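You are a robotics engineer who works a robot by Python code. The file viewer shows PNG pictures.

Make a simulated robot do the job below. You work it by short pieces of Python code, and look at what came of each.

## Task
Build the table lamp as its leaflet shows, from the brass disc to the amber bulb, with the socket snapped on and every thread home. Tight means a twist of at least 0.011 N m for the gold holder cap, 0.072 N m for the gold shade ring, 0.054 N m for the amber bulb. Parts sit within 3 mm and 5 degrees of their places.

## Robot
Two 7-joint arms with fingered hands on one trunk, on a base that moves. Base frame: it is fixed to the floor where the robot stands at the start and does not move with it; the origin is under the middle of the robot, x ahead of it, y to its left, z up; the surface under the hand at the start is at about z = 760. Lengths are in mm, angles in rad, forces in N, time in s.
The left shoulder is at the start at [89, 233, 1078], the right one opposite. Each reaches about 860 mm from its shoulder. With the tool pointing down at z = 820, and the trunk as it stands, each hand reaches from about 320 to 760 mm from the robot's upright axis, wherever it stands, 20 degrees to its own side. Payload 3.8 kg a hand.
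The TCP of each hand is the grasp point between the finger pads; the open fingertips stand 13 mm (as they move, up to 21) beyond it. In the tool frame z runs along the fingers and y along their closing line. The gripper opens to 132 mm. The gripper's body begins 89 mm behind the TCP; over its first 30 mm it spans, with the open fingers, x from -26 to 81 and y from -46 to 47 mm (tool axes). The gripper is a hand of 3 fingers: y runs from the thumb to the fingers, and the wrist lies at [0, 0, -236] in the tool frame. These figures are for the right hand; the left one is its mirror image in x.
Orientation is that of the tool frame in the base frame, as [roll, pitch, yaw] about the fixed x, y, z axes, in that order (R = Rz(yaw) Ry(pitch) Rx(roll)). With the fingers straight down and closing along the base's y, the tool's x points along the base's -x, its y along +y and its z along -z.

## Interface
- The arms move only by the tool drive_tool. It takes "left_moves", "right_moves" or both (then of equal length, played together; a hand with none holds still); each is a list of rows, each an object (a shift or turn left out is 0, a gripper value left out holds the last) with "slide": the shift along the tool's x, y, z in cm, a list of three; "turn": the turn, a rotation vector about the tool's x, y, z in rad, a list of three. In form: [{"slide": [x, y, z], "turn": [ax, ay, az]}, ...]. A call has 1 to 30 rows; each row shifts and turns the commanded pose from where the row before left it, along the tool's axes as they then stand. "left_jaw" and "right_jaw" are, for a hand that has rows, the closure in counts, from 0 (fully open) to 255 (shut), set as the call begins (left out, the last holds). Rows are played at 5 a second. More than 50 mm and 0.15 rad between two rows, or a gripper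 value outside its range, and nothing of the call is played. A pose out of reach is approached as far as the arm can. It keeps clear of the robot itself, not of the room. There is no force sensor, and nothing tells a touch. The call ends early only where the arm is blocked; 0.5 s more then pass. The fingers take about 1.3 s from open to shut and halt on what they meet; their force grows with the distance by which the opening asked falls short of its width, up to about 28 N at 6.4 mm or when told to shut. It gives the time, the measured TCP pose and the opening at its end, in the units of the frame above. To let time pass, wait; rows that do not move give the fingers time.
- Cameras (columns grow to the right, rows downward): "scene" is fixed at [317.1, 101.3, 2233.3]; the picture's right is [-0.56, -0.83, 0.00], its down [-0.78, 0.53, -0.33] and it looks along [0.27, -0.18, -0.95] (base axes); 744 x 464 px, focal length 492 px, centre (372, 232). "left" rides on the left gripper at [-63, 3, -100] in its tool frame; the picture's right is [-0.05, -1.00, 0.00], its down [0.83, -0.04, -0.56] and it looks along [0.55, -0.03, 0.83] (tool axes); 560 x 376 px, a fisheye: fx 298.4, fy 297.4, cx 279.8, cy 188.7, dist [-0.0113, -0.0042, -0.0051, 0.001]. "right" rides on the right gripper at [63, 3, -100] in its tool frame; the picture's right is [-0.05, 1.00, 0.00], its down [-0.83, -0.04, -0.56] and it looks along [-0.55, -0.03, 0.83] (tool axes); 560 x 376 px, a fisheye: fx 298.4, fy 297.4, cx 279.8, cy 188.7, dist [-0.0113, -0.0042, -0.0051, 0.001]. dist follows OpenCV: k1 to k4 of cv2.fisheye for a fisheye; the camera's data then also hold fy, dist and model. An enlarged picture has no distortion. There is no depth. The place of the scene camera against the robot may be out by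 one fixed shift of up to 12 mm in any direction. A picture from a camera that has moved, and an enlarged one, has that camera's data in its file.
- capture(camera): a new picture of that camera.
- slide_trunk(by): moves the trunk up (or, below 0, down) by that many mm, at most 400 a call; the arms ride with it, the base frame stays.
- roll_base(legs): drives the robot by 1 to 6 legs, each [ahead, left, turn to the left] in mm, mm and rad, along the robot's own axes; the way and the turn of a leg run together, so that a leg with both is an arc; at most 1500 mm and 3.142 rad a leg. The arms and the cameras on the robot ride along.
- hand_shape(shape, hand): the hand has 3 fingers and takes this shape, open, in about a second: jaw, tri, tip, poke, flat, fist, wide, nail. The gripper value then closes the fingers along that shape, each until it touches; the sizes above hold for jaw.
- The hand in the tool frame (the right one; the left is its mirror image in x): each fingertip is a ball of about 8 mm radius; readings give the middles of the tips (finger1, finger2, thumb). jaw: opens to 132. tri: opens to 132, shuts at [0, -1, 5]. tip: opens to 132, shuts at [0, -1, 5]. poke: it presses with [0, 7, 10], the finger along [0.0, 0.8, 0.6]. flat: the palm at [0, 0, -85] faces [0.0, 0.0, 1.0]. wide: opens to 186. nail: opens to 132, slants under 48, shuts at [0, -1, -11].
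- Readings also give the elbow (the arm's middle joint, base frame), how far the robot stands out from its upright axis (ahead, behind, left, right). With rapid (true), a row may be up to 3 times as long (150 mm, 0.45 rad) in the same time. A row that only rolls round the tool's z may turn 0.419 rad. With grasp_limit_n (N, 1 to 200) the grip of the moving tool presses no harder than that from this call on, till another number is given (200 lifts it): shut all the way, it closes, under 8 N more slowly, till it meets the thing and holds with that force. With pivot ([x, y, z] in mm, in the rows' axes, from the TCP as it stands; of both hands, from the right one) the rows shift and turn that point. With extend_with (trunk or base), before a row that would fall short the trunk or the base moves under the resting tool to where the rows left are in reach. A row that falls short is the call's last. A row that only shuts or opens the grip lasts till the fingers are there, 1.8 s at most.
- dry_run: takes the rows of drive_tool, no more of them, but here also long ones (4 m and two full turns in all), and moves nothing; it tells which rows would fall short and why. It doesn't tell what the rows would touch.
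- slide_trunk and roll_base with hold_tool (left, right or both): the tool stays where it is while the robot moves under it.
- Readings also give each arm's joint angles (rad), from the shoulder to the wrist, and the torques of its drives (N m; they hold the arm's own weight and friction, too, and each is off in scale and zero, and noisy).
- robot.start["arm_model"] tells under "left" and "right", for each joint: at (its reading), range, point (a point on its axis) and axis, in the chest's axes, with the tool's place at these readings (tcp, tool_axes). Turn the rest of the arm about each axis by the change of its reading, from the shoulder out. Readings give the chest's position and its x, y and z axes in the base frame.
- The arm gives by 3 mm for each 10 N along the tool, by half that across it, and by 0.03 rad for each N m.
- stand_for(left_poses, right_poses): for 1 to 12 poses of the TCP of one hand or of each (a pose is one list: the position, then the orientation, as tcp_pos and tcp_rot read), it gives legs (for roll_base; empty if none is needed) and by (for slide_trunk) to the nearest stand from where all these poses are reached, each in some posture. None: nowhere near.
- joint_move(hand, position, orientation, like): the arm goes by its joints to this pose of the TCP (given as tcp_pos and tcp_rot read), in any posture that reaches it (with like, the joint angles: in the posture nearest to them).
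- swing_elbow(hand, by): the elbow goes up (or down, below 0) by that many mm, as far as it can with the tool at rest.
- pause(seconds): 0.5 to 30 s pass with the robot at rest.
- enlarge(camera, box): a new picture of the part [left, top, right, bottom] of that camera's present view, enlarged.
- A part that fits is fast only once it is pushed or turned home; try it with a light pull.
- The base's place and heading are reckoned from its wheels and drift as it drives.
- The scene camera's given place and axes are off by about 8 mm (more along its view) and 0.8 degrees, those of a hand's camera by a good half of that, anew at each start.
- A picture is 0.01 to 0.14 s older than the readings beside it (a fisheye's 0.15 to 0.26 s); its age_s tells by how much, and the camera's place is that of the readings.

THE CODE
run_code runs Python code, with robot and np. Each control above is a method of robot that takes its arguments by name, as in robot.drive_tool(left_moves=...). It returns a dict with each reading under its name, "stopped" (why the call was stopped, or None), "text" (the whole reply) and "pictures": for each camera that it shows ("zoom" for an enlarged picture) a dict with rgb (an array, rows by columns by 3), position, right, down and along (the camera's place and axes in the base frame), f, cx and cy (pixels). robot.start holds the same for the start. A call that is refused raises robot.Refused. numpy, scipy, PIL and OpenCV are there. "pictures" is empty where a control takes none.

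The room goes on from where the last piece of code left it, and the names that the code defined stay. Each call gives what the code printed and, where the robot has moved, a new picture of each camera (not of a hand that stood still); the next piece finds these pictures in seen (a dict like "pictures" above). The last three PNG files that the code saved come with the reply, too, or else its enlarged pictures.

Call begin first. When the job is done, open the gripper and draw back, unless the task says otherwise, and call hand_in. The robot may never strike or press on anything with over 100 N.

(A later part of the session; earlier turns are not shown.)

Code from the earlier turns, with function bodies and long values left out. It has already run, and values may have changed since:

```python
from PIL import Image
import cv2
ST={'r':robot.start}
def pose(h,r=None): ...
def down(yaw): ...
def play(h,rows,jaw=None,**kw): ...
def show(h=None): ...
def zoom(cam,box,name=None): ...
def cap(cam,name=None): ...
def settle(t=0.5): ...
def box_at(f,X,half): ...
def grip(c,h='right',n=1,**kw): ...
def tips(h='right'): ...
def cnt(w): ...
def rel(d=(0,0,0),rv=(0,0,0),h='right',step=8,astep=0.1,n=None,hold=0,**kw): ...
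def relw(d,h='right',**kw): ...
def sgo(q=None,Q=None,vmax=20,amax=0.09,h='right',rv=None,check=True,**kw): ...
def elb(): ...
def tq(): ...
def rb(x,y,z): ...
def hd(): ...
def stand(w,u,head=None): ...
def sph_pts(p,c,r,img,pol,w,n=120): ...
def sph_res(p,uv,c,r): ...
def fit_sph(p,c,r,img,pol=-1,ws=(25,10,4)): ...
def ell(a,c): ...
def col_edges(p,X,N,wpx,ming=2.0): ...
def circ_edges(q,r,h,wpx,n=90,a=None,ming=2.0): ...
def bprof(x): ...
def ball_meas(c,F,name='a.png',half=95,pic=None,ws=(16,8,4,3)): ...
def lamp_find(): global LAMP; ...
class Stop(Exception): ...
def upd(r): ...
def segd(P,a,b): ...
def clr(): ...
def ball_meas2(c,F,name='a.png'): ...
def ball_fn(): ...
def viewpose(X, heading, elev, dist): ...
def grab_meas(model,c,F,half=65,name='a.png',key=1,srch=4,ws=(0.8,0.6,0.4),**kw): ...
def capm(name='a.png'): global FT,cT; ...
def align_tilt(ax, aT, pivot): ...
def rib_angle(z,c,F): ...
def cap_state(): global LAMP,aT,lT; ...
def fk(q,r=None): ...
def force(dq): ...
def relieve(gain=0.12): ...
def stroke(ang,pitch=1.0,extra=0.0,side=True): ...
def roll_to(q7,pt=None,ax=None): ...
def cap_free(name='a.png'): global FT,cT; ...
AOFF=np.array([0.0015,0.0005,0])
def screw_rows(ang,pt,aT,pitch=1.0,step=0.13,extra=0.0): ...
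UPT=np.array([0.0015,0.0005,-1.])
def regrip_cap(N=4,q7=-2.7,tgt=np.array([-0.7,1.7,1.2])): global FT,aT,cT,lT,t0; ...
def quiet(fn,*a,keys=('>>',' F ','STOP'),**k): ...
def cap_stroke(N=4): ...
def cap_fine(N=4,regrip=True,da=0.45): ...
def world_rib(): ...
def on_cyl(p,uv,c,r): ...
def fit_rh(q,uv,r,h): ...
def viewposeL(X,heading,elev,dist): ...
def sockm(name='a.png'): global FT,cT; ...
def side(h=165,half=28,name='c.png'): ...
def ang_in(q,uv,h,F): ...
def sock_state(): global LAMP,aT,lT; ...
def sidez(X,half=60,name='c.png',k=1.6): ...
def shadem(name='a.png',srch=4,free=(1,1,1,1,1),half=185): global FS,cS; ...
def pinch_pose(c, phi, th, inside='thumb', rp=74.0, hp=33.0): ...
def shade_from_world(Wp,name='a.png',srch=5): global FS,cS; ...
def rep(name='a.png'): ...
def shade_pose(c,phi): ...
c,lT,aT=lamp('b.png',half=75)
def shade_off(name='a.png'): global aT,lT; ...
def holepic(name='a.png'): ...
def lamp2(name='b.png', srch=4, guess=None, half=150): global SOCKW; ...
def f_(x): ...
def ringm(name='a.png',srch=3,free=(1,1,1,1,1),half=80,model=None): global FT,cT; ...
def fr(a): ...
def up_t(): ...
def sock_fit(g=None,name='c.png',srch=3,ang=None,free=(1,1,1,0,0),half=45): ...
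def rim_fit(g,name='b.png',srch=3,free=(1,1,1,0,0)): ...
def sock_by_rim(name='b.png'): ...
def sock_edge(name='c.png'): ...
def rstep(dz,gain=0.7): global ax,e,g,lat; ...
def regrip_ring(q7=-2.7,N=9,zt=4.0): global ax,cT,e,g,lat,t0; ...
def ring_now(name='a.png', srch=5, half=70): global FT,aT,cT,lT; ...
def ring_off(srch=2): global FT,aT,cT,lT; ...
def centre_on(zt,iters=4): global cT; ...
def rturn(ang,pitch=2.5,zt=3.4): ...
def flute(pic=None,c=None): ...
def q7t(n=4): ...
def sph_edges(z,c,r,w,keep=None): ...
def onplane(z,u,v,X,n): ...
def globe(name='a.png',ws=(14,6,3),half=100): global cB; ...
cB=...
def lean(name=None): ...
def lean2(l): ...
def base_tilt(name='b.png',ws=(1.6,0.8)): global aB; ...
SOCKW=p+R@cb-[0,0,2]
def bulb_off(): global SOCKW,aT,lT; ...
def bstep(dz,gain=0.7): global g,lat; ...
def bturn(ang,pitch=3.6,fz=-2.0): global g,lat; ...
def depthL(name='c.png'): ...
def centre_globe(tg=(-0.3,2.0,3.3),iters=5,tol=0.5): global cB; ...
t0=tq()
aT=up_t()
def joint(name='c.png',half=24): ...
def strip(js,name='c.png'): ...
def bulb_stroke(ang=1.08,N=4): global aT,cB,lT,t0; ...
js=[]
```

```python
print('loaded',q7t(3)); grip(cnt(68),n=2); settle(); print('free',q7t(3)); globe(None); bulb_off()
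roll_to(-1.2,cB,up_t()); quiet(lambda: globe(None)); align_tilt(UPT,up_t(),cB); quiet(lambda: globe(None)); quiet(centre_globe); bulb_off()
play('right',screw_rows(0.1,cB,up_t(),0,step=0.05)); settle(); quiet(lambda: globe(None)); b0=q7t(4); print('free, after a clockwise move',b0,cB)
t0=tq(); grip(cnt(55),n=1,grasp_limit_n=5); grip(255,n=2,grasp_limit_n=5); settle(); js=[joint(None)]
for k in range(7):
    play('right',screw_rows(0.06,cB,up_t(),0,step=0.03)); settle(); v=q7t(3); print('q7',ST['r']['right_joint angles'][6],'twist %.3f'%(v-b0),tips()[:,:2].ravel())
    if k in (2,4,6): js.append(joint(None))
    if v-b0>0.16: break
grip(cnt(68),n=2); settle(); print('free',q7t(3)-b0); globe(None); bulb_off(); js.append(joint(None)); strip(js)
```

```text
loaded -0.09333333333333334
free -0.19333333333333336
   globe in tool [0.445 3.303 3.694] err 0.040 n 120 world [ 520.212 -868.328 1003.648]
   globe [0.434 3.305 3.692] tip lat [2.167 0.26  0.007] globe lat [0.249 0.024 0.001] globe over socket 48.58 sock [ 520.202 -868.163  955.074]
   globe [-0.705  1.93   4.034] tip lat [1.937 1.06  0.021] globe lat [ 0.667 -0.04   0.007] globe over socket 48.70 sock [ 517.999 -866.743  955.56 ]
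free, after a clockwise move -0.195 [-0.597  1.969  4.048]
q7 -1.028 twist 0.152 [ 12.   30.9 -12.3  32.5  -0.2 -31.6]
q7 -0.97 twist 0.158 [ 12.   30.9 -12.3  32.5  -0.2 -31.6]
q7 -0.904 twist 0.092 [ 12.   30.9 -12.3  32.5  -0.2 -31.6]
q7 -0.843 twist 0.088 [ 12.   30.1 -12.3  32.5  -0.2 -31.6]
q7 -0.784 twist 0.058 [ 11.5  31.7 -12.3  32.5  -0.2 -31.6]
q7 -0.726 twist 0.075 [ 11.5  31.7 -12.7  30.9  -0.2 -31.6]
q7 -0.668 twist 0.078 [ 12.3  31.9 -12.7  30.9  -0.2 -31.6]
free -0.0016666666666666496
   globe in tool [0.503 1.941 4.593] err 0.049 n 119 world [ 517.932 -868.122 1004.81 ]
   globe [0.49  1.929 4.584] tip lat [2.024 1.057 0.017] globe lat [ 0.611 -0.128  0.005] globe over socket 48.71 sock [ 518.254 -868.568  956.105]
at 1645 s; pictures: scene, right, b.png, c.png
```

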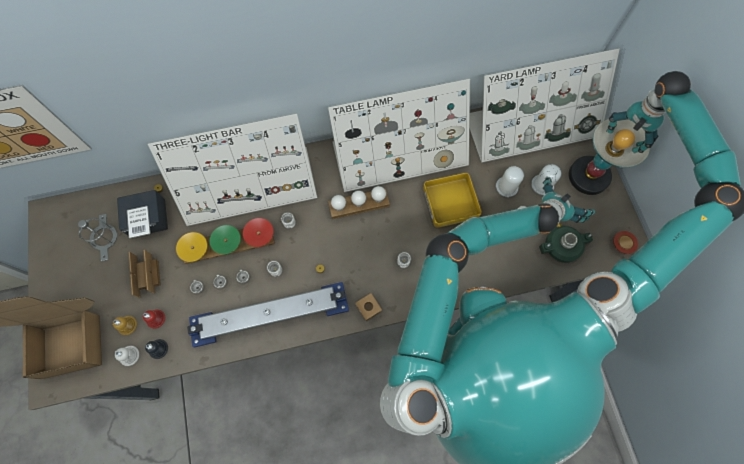

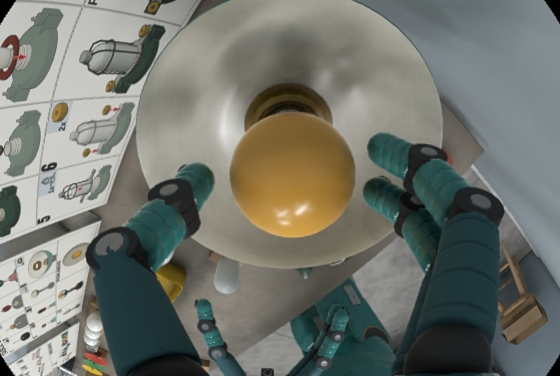

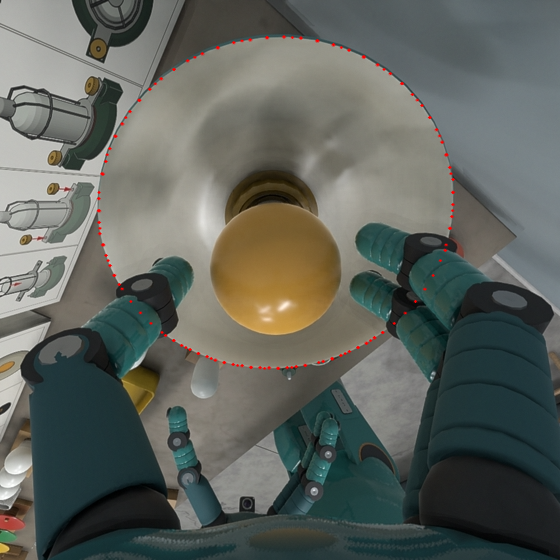

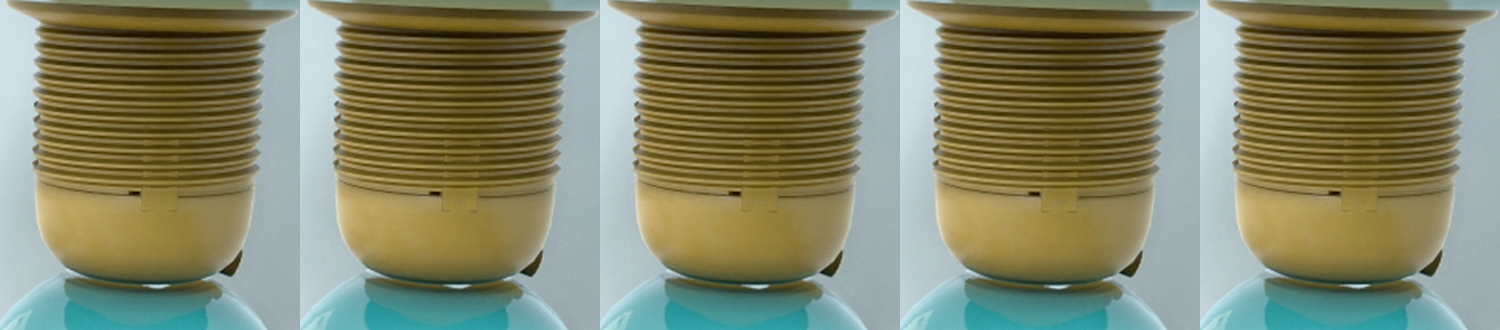

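```python
quiet(centre_globe)
play('right',screw_rows(0.08,cB,up_t(),0,step=0.04)); settle(); quiet(lambda: globe(None)); b0=q7t(4); print('free',b0,cB)
t0=tq(); grip(cnt(55),n=1,grasp_limit_n=7); grip(255,n=2,grasp_limit_n=7); settle(); print('gripped',q7t(3)-b0)
for k in range(8):
    play('right',screw_rows(0.018,cB,up_t(),0,step=0.03)); settle(); v=q7t(3); print('q7',ST['r']['right_joint angles'][6],'twist %.3f'%(v-b0))
    if v-b0>0.12: break
settle(4); print('after 4 s',q7t(4)-b0, ST['r']['right_joint angles'][6])
grip(cnt(68),n=2); settle(); print('free',q7t(3)-b0,ST['r']['right_joint angles'][6]); globe(None); bulb_off(); j=joint('c.png')
```

```text
free -0.1875 [-0.088  2.445  3.001]
gripped -0.019166666666666665
q7 -0.574 twist 0.054
q7 -0.56 twist 0.117
q7 -0.539 twist 0.158
after 4 s 0.14 -0.539
free -0.00250000000000003 -0.534
   globe in tool [-0.343  2.232  3.012] err 0.051 n 119 world [ 518.151 -866.392 1004.983]
   globe [-0.345  2.232  3.024] tip lat [2.172 1.224 0.013] globe lat [ 0.615 -0.033  0.004] globe over socket 48.68 sock [ 518.307 -866.911  956.292]
at 1670 s; pictures: scene, right, b.png, c.png
```

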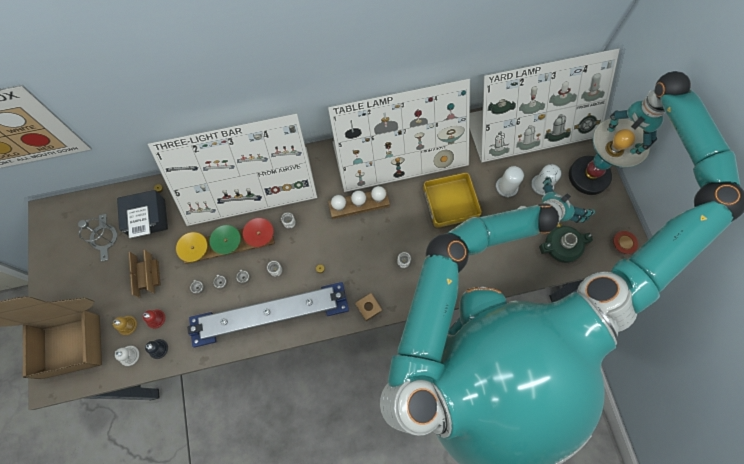

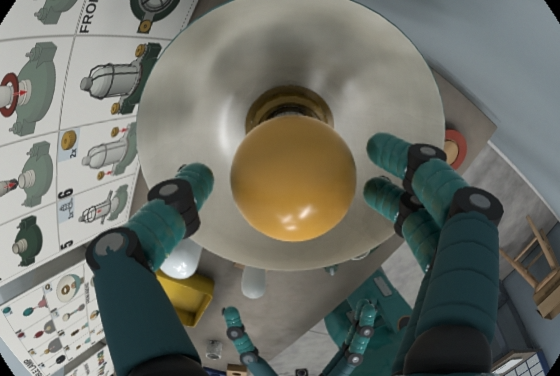

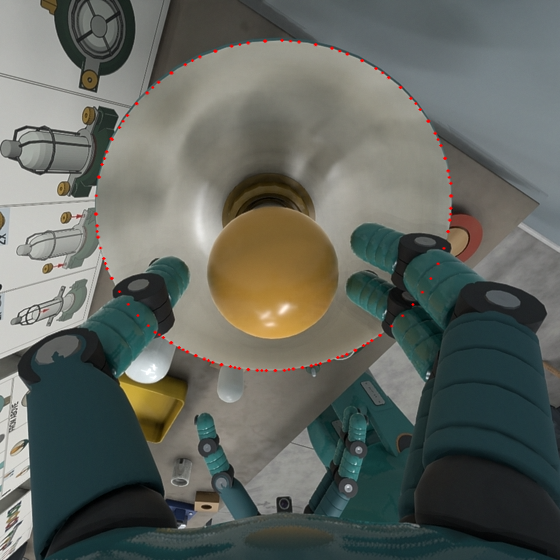

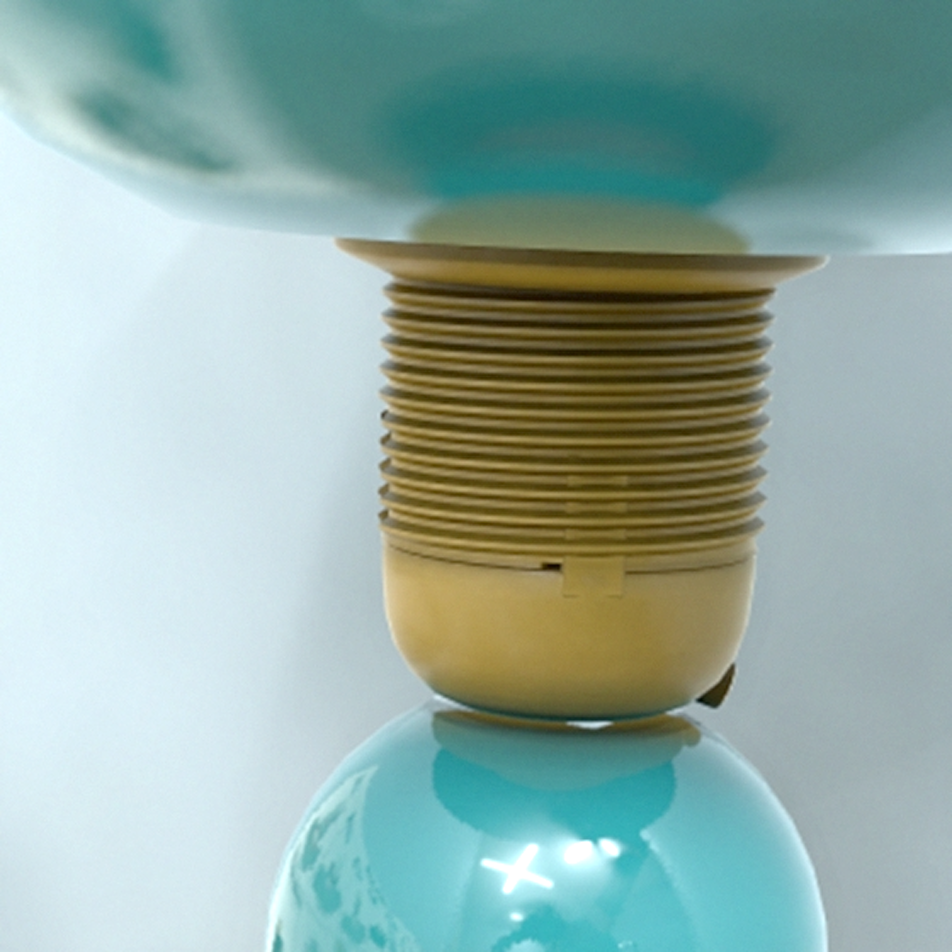

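```python
quiet(lambda: centre_globe(tg=(-0.3,2.0,5.0),tol=0.4)); print(cB)
t0=tq(); grip(cnt(56),n=1,grasp_limit_n=12); grip(255,n=2,grasp_limit_n=12); settle(); js=[joint(None)]; aT=up_t(); tot=0
for k in range(5):
    rel(-aT*1.2,step=1.2); tot+=1.2; settle(); F,tw=force(tq()-t0); print(F,tw)
    if F[2]<-7: break
js.append(joint(None))
rel(aT*(tot-1.5),step=1.2); settle(); print(force(tq()-t0))
grip(cnt(68),n=2); settle(1); js.append(joint(None)); globe(None); bulb_off()
Image.fromarray(np.hstack([cv2.resize(j[140:470,190:490],None,fx=1.6,fy=1.6,interpolation=cv2.INTER_CUBIC) for j in js])).save('c.png')
```

```text
[-0.244  2.253  5.496]
[-0.13   0.098 -2.038] 0.010000000000000009
[-0.13   0.419 -3.958] 0.010000000000000009
[-0.34   0.645 -5.777] 0.010000000000000009
[-0.262  1.008 -7.821] 0.020000000000000018
(array([-0.432,  0.763, -2.651]), np.float64(0.010000000000000009))
   globe in tool [0.121 2.121 3.191] err 0.054 n 119 world [ 518.152 -865.521 1004.202]
   globe [0.117 2.124 3.164] tip lat [2.203 1.303 0.008] globe lat [ 0.573 -0.098  0.003] globe over socket 48.55 sock [ 518.361 -865.987  955.682]
at 1682 s; pictures: scene, b.png, c.png
```

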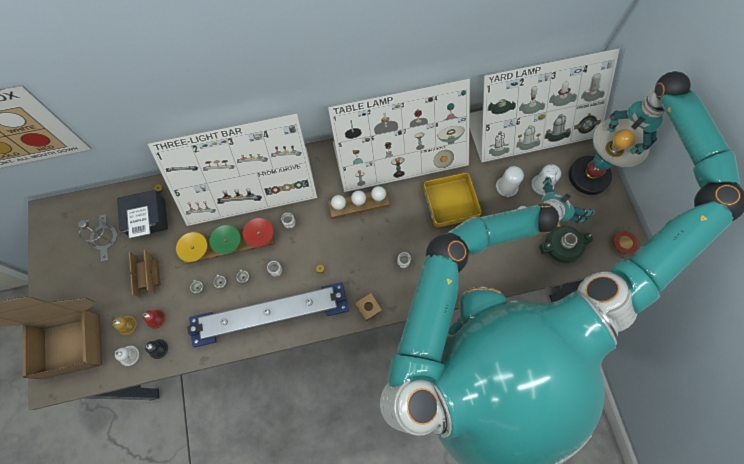

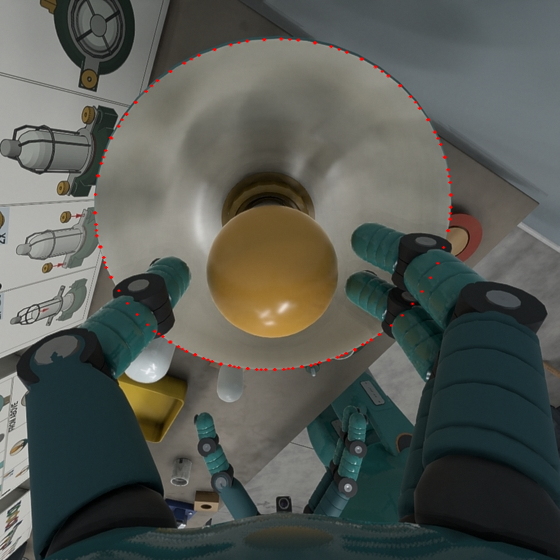

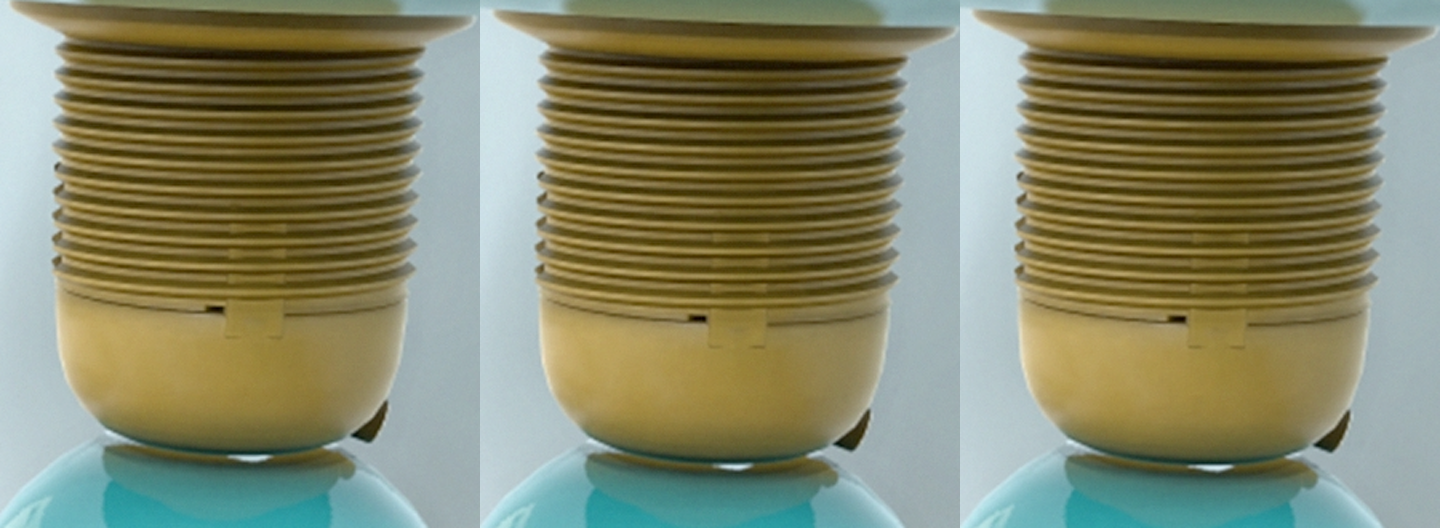

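```python
quiet(lambda: centre_globe(tg=(-0.2,2.1,3.2),tol=0.4)); print(cB)
t0=tq(); grip(cnt(56),n=1,grasp_limit_n=12); grip(255,n=2,grasp_limit_n=12); settle(); js=[joint(None)]; aT=up_t(); tot=0
for k in range(4):
    rel(aT*1.1,step=1.1); tot+=1.1; settle(); F,tw=force(tq()-t0); print(F,tw)
    if F[2]>4.5: break
js.append(joint(None))
rel(-aT*tot,step=1.1); settle(); print(force(tq()-t0))
grip(cnt(70),n=2); settle(1); js.append(joint(None)); globe(None); bulb_off()
Image.fromarray(np.hstack([cv2.resize(j[140:470,190:490],None,fx=1.6,fy=1.6,interpolation=cv2.INTER_CUBIC) for j in js])).save('c.png')
```

```text
[0.117 2.124 3.164]
[ 0.028 -0.502  4.465] 0.009999999999999981
[ 0.393 -1.362  7.717] 0.009999999999999981
(array([-1.026, -0.123,  1.257]), np.float64(0.0))
   globe in tool [0.398 1.742 3.382] err 0.050 n 120 world [ 517.071 -866.934 1004.218]
   globe [0.386 1.723 3.389] tip lat [2.139 1.143 0.015] globe lat [ 0.654 -0.114  0.005] globe over socket 48.68 sock [ 517.332 -867.463  955.534]
at 1690 s; pictures: scene, b.png, c.png
```

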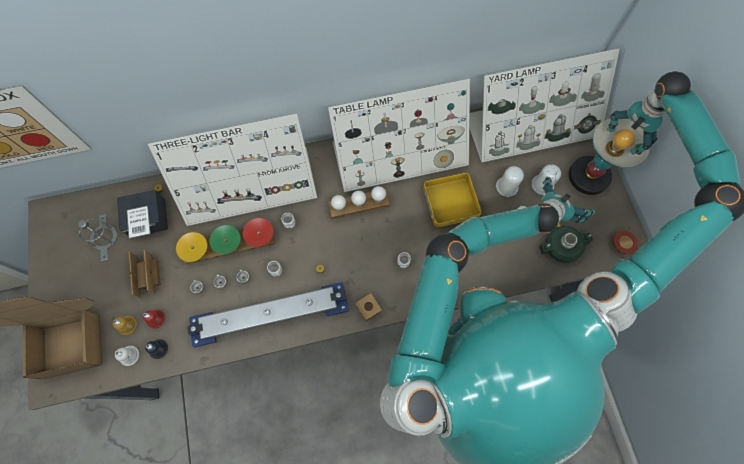

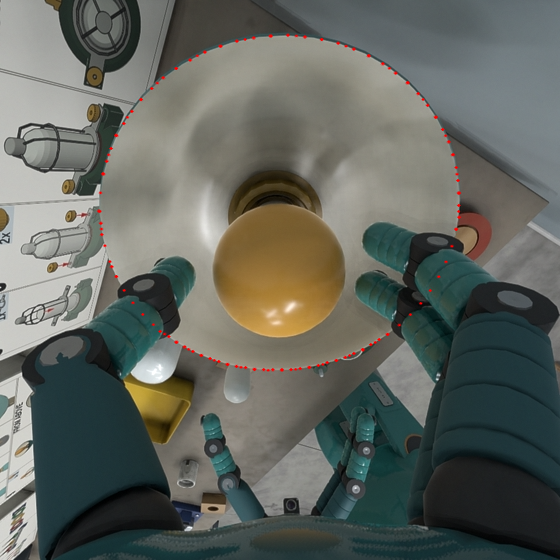

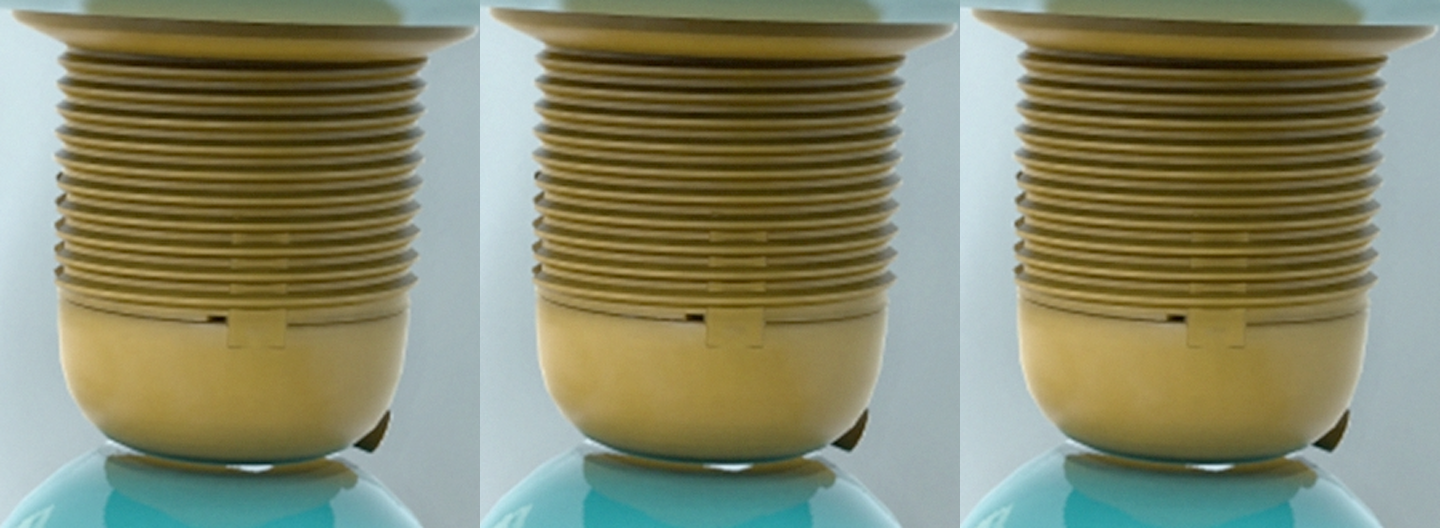

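```python
grip(cnt(85),n=2,grasp_limit_n=200); relw([0,0,85],step=8); grip(0,n=1); settle()
p,R=pose('right'); cB=R.T@(SOCKW+[0,0,48.6]-p); globe(None,half=60); bulb_off()
cr,ar=rim_fit(lT,'b.png',free=(1,1,1,1,1)); print('shade axis',R@(ar-AOFF))
sgo(rb(400,-420,1120),down(1.0),vmax=18); settle()
P,Q=viewposeL(SOCKW+[0,0,-55],np.radians(-78),0.2,470); print(P); sgo(P,Q,h='left',vmax=14); settle()
zl=sidez(SOCKW+[0,0,-62],105,'c.png',k=1.8); show()
```

```text
globe in tool [ 0.892  2.589 88.275] err 0.039 n 119 world [ 517.958 -866.751 1003.328]
   globe [ 0.722  2.59  88.634] tip lat [2.186 1.202 0.015] globe lat [ 0.701 -0.055  0.005] globe over socket 47.69 sock [ 518.121 -867.19   955.28 ]
in tool [  0.662   2.929 102.813] axis [ 0.007 -0.004 -1.   ] err 0.084 [85]
shade axis [0.003 0.002 1.   ]
[ 437.619 -533.886  967.028]
left p [ 437.2 -532.7  967. ] yaw 1.782 z [ 0.149 -0.691 -0.707] w 131.8 elb [546.6, -110.4, 1184.3] q [1.831, 0.051, -1.433, 1.754, -2.302, 0.944, 2.679]
right p [ 552.1 -645.1 1121.6] yaw 0.999 z [-0.005 -0.003 -1.   ] w 129.8 elb [282.4, -727.8, 1272.0] q [1.51, 1.684, -0.946, 1.754, -1.26, 1.841, 0.965]
base [201.8, -181.8, -0.111] chest [196.6, -181.7, 1174.3] [0.9774, -0.1104, -0.1804] out [480.0, 280.0, 317.0, 602.0] trunk [-470.0, 12.0] t 1703.0
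at 1703 s; pictures: scene, right, left, b.png, c.png
```

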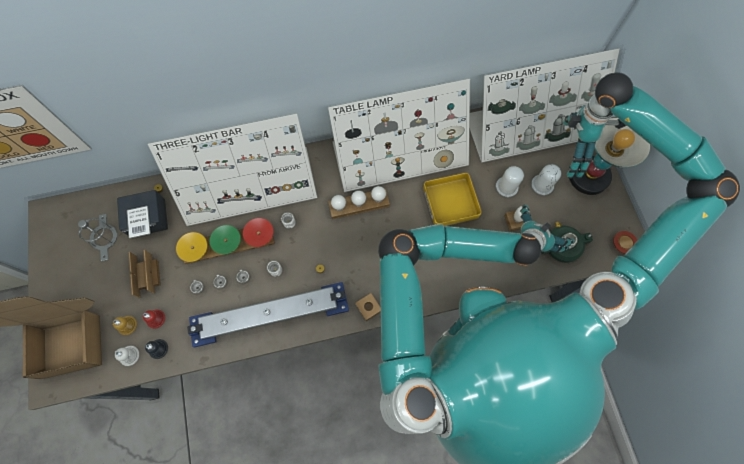

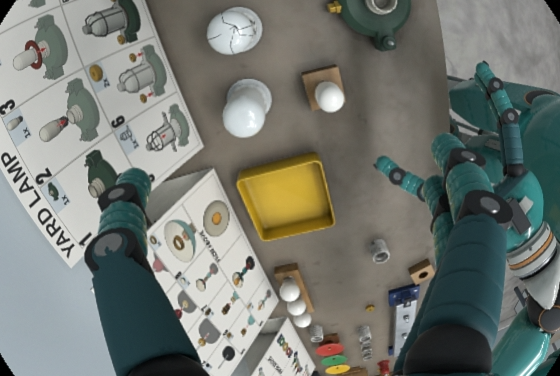

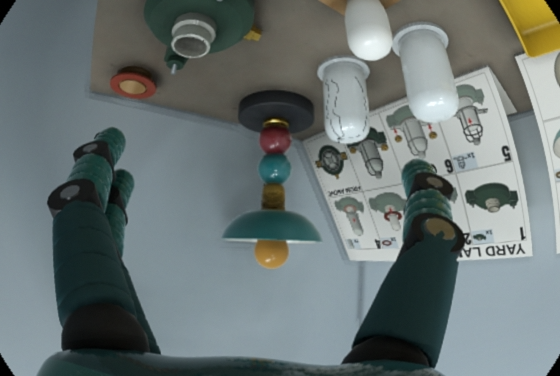

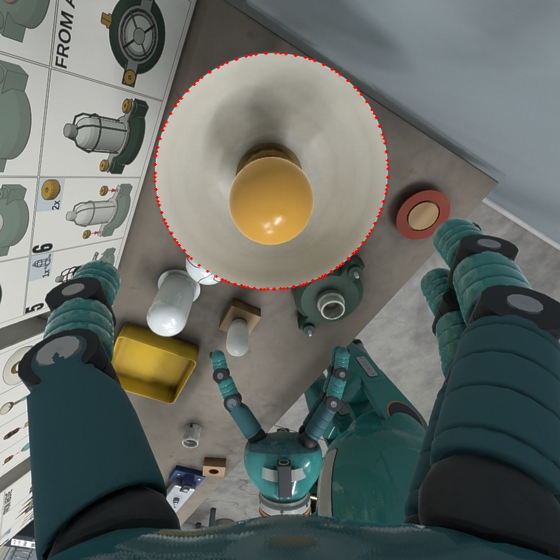

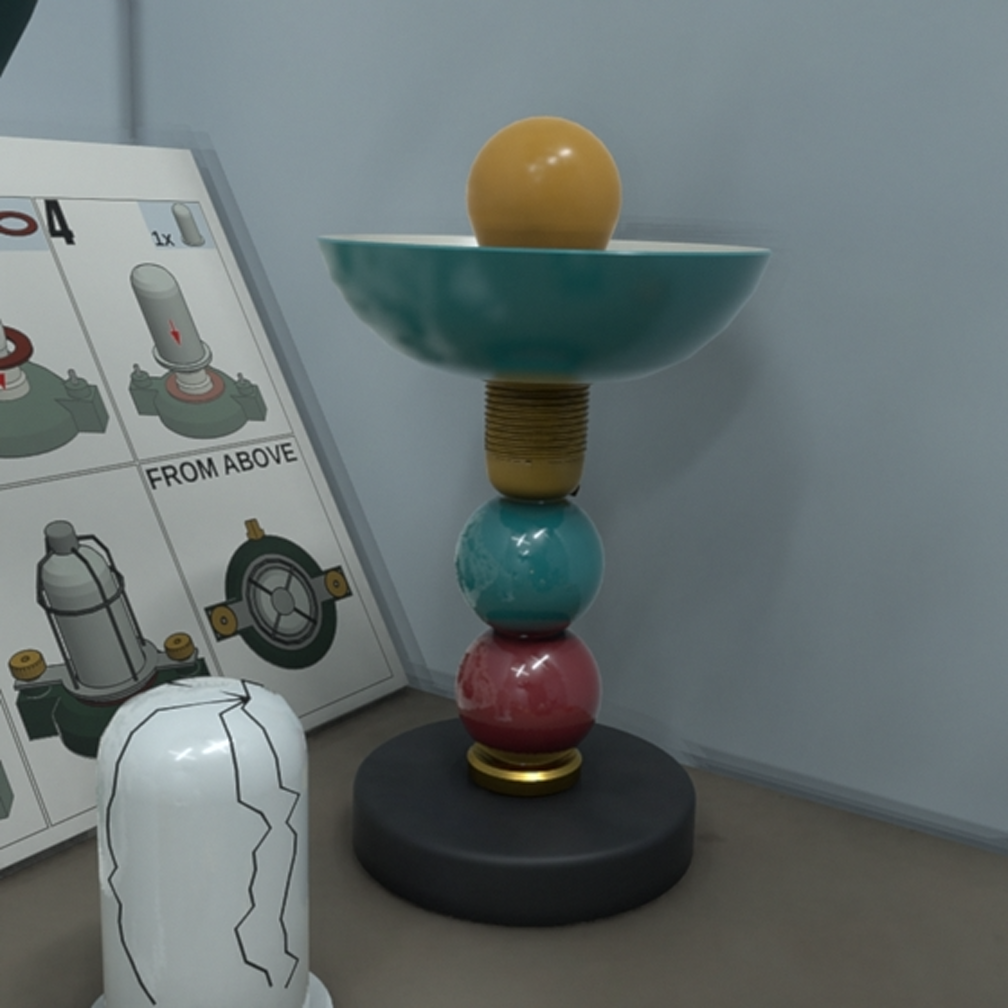

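```python
relw([0,60,70],h='left',step=15); sgo(rb(270,400,1120),down(hd()),h='left',vmax=22)
sgo(rb(330,-300,1120),down(0.8),vmax=18); settle(2)
s0=robot.start['pictures']['scene']['rgb']; s1=cap('scene')['rgb']
Image.fromarray(np.vstack([cv2.resize(s[40:400],None,fx=1.7,fy=1.7,interpolation=cv2.INTER_CUBIC) for s in (s0,s1)])).save('a.png'); show()
```

```text
Traceback (most recent call last):
  File "code197", line 1, in <module>
    relw([0,60,70],h='left',step=15); sgo(rb(270,400,1120),down(hd()),h='left',vmax=22)
                                      ~~~^^^^^^^^^^^^^^^^^^^^^^^^^^^^^^^^^^^^^^^^^^^^^^
  File "code35", line 12, in sgo
    if not t.startswith('every'): raise RuntimeError(t)
                                  ^^^^^^^^^^^^^^^^^^^^^
RuntimeError: left hand would fall short: row 9, 10, 11, 12, 13, 14, 15, 16, 17, 18, 19, 20, 21, 22, 23, 24, 25, 26, 27, 28, 29, 30 (row 9: the arm would meet the robot's body; short by 9.0 mm and 0.017 rad; another posture of the arm reaches the last pose; with extend_with the robot looks for a place from which the rows are in reach)
left fingertips at the last pose, as now bent (base frame): [[533.0, 255.0, 1117.0], [509.0, 258.0, 1117.0], [505.0, 108.0, 1118.0]]
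at 1705 s; pictures: scene, left
```

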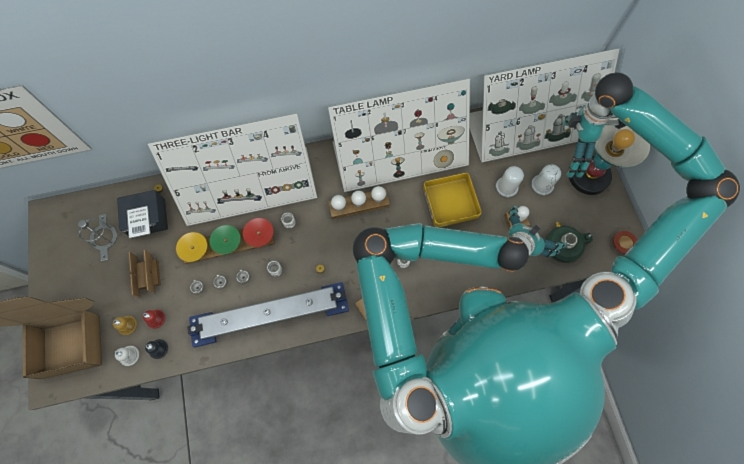

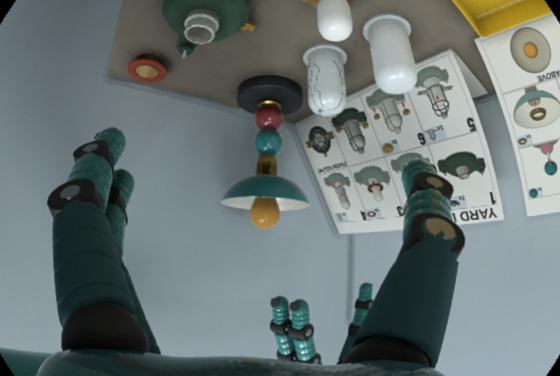

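```python
sgo([600,-300,1080],down(1.0),h='left',vmax=20); sgo([620,0,1110],down(0.4),h='left',vmax=22); sgo(rb(270,400,1120),down(hd()),h='left',vmax=22)
sgo(rb(330,-300,1120),down(0.8),vmax=18); settle(2)
s0=robot.start['pictures']['scene']['rgb']; s1=cap('scene')['rgb']
Image.fromarray(np.vstack([cv2.resize(s[40:400],None,fx=1.7,fy=1.7,interpolation=cv2.INTER_CUBIC) for s in (s0,s1)])).save('a.png'); show()
```

```text
left p [ 514.   184.1 1121.4] yaw -0.110 z [-0.001  0.001 -1.   ] w 131.8 elb [274.2, 352.8, 1298.7] q [1.665, 2.089, -1.096, 2.217, -1.051, 1.723, -0.984]
right p [ 496.3 -517.7 1118.4] yaw 0.806 z [ 0.001  0.    -1.   ] w 129.8 elb [292.9, -722.1, 1283.7] q [1.604, 1.644, -0.904, 2.166, -1.101, 1.782, 1.642]
base [201.8, -181.8, -0.111] chest [196.1, -181.6, 1174.8] [0.9779, -0.1105, -0.1778] out [403.0, 280.0, 617.0, 595.0] trunk [-470.0, 12.0] t 1721.4
at 1721 s; pictures: scene, right, left, a.png
```

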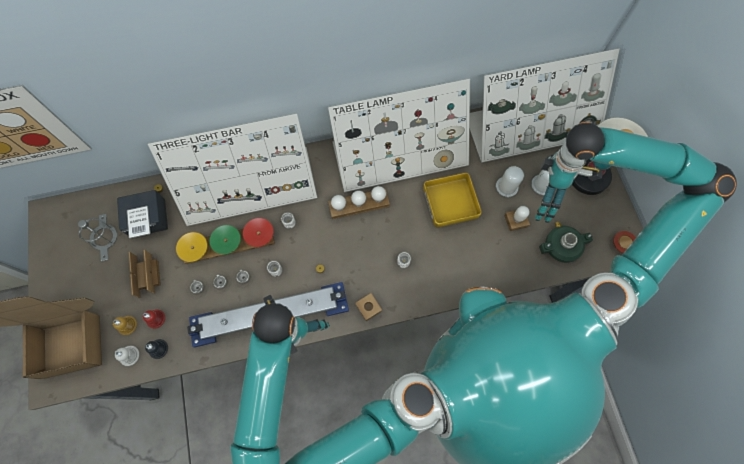

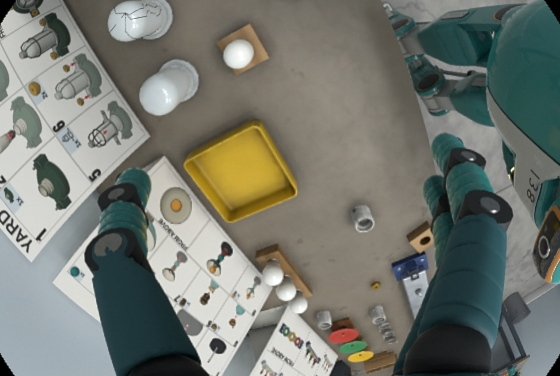

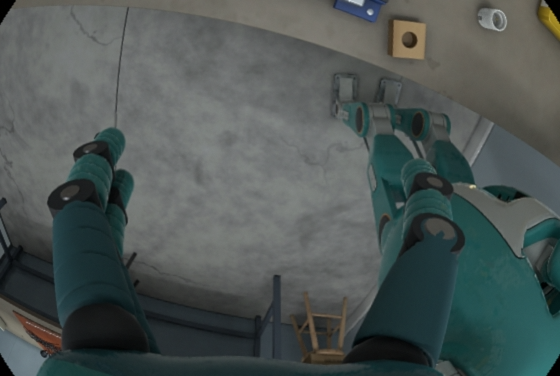

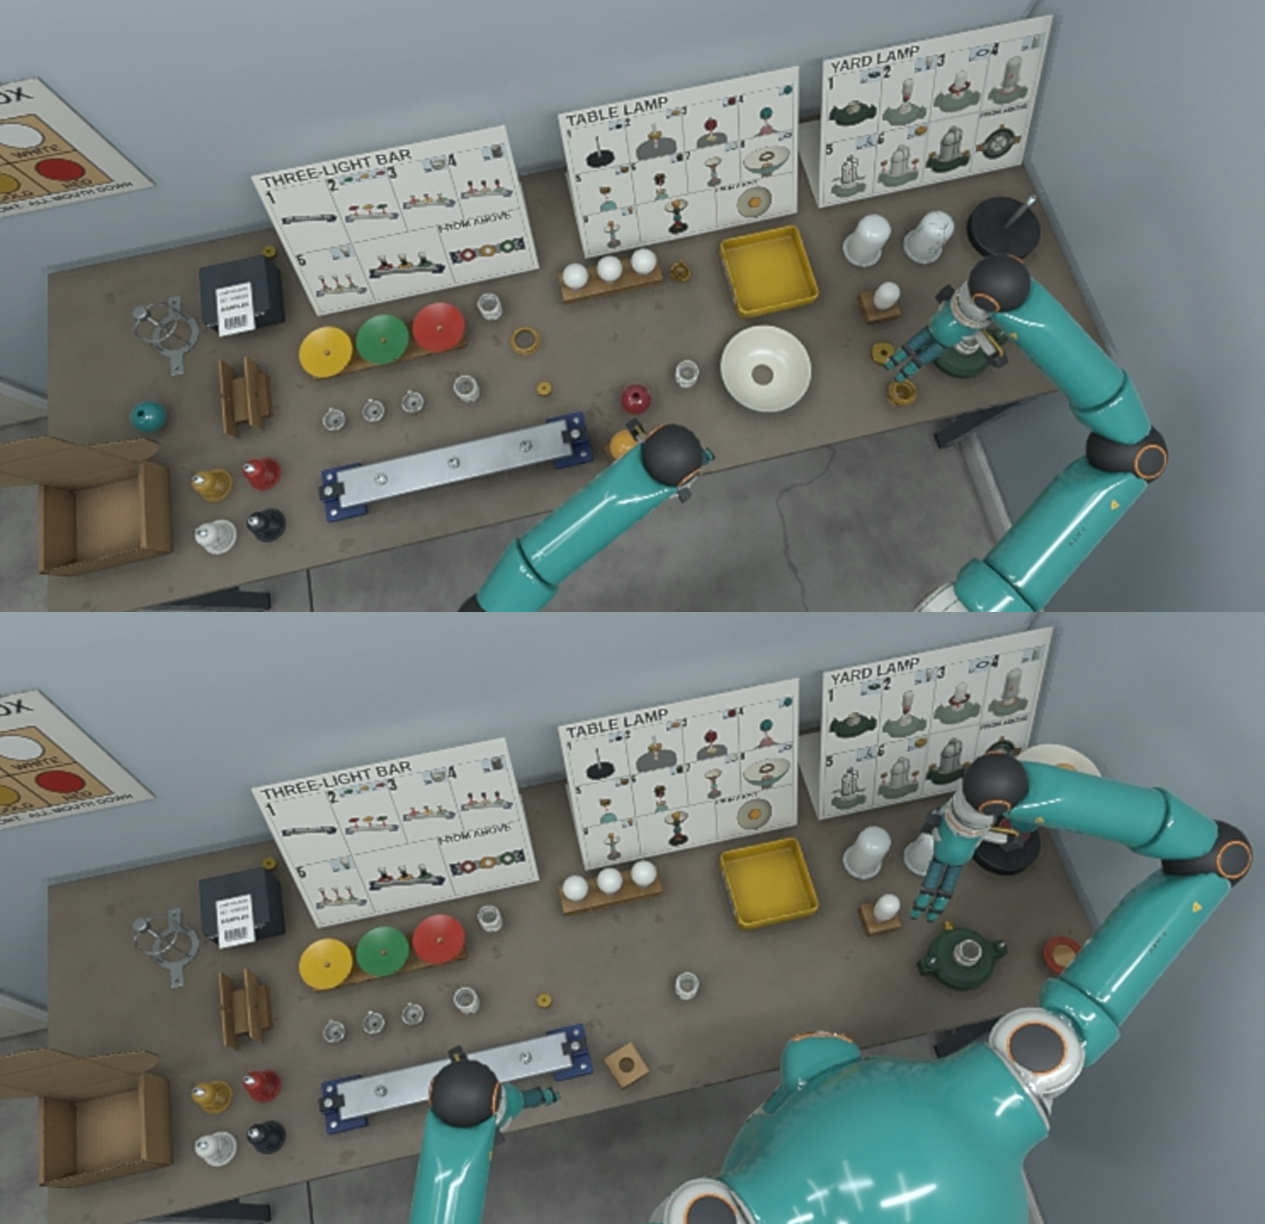

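Request:
hand_in()

```text
Handed in.
```

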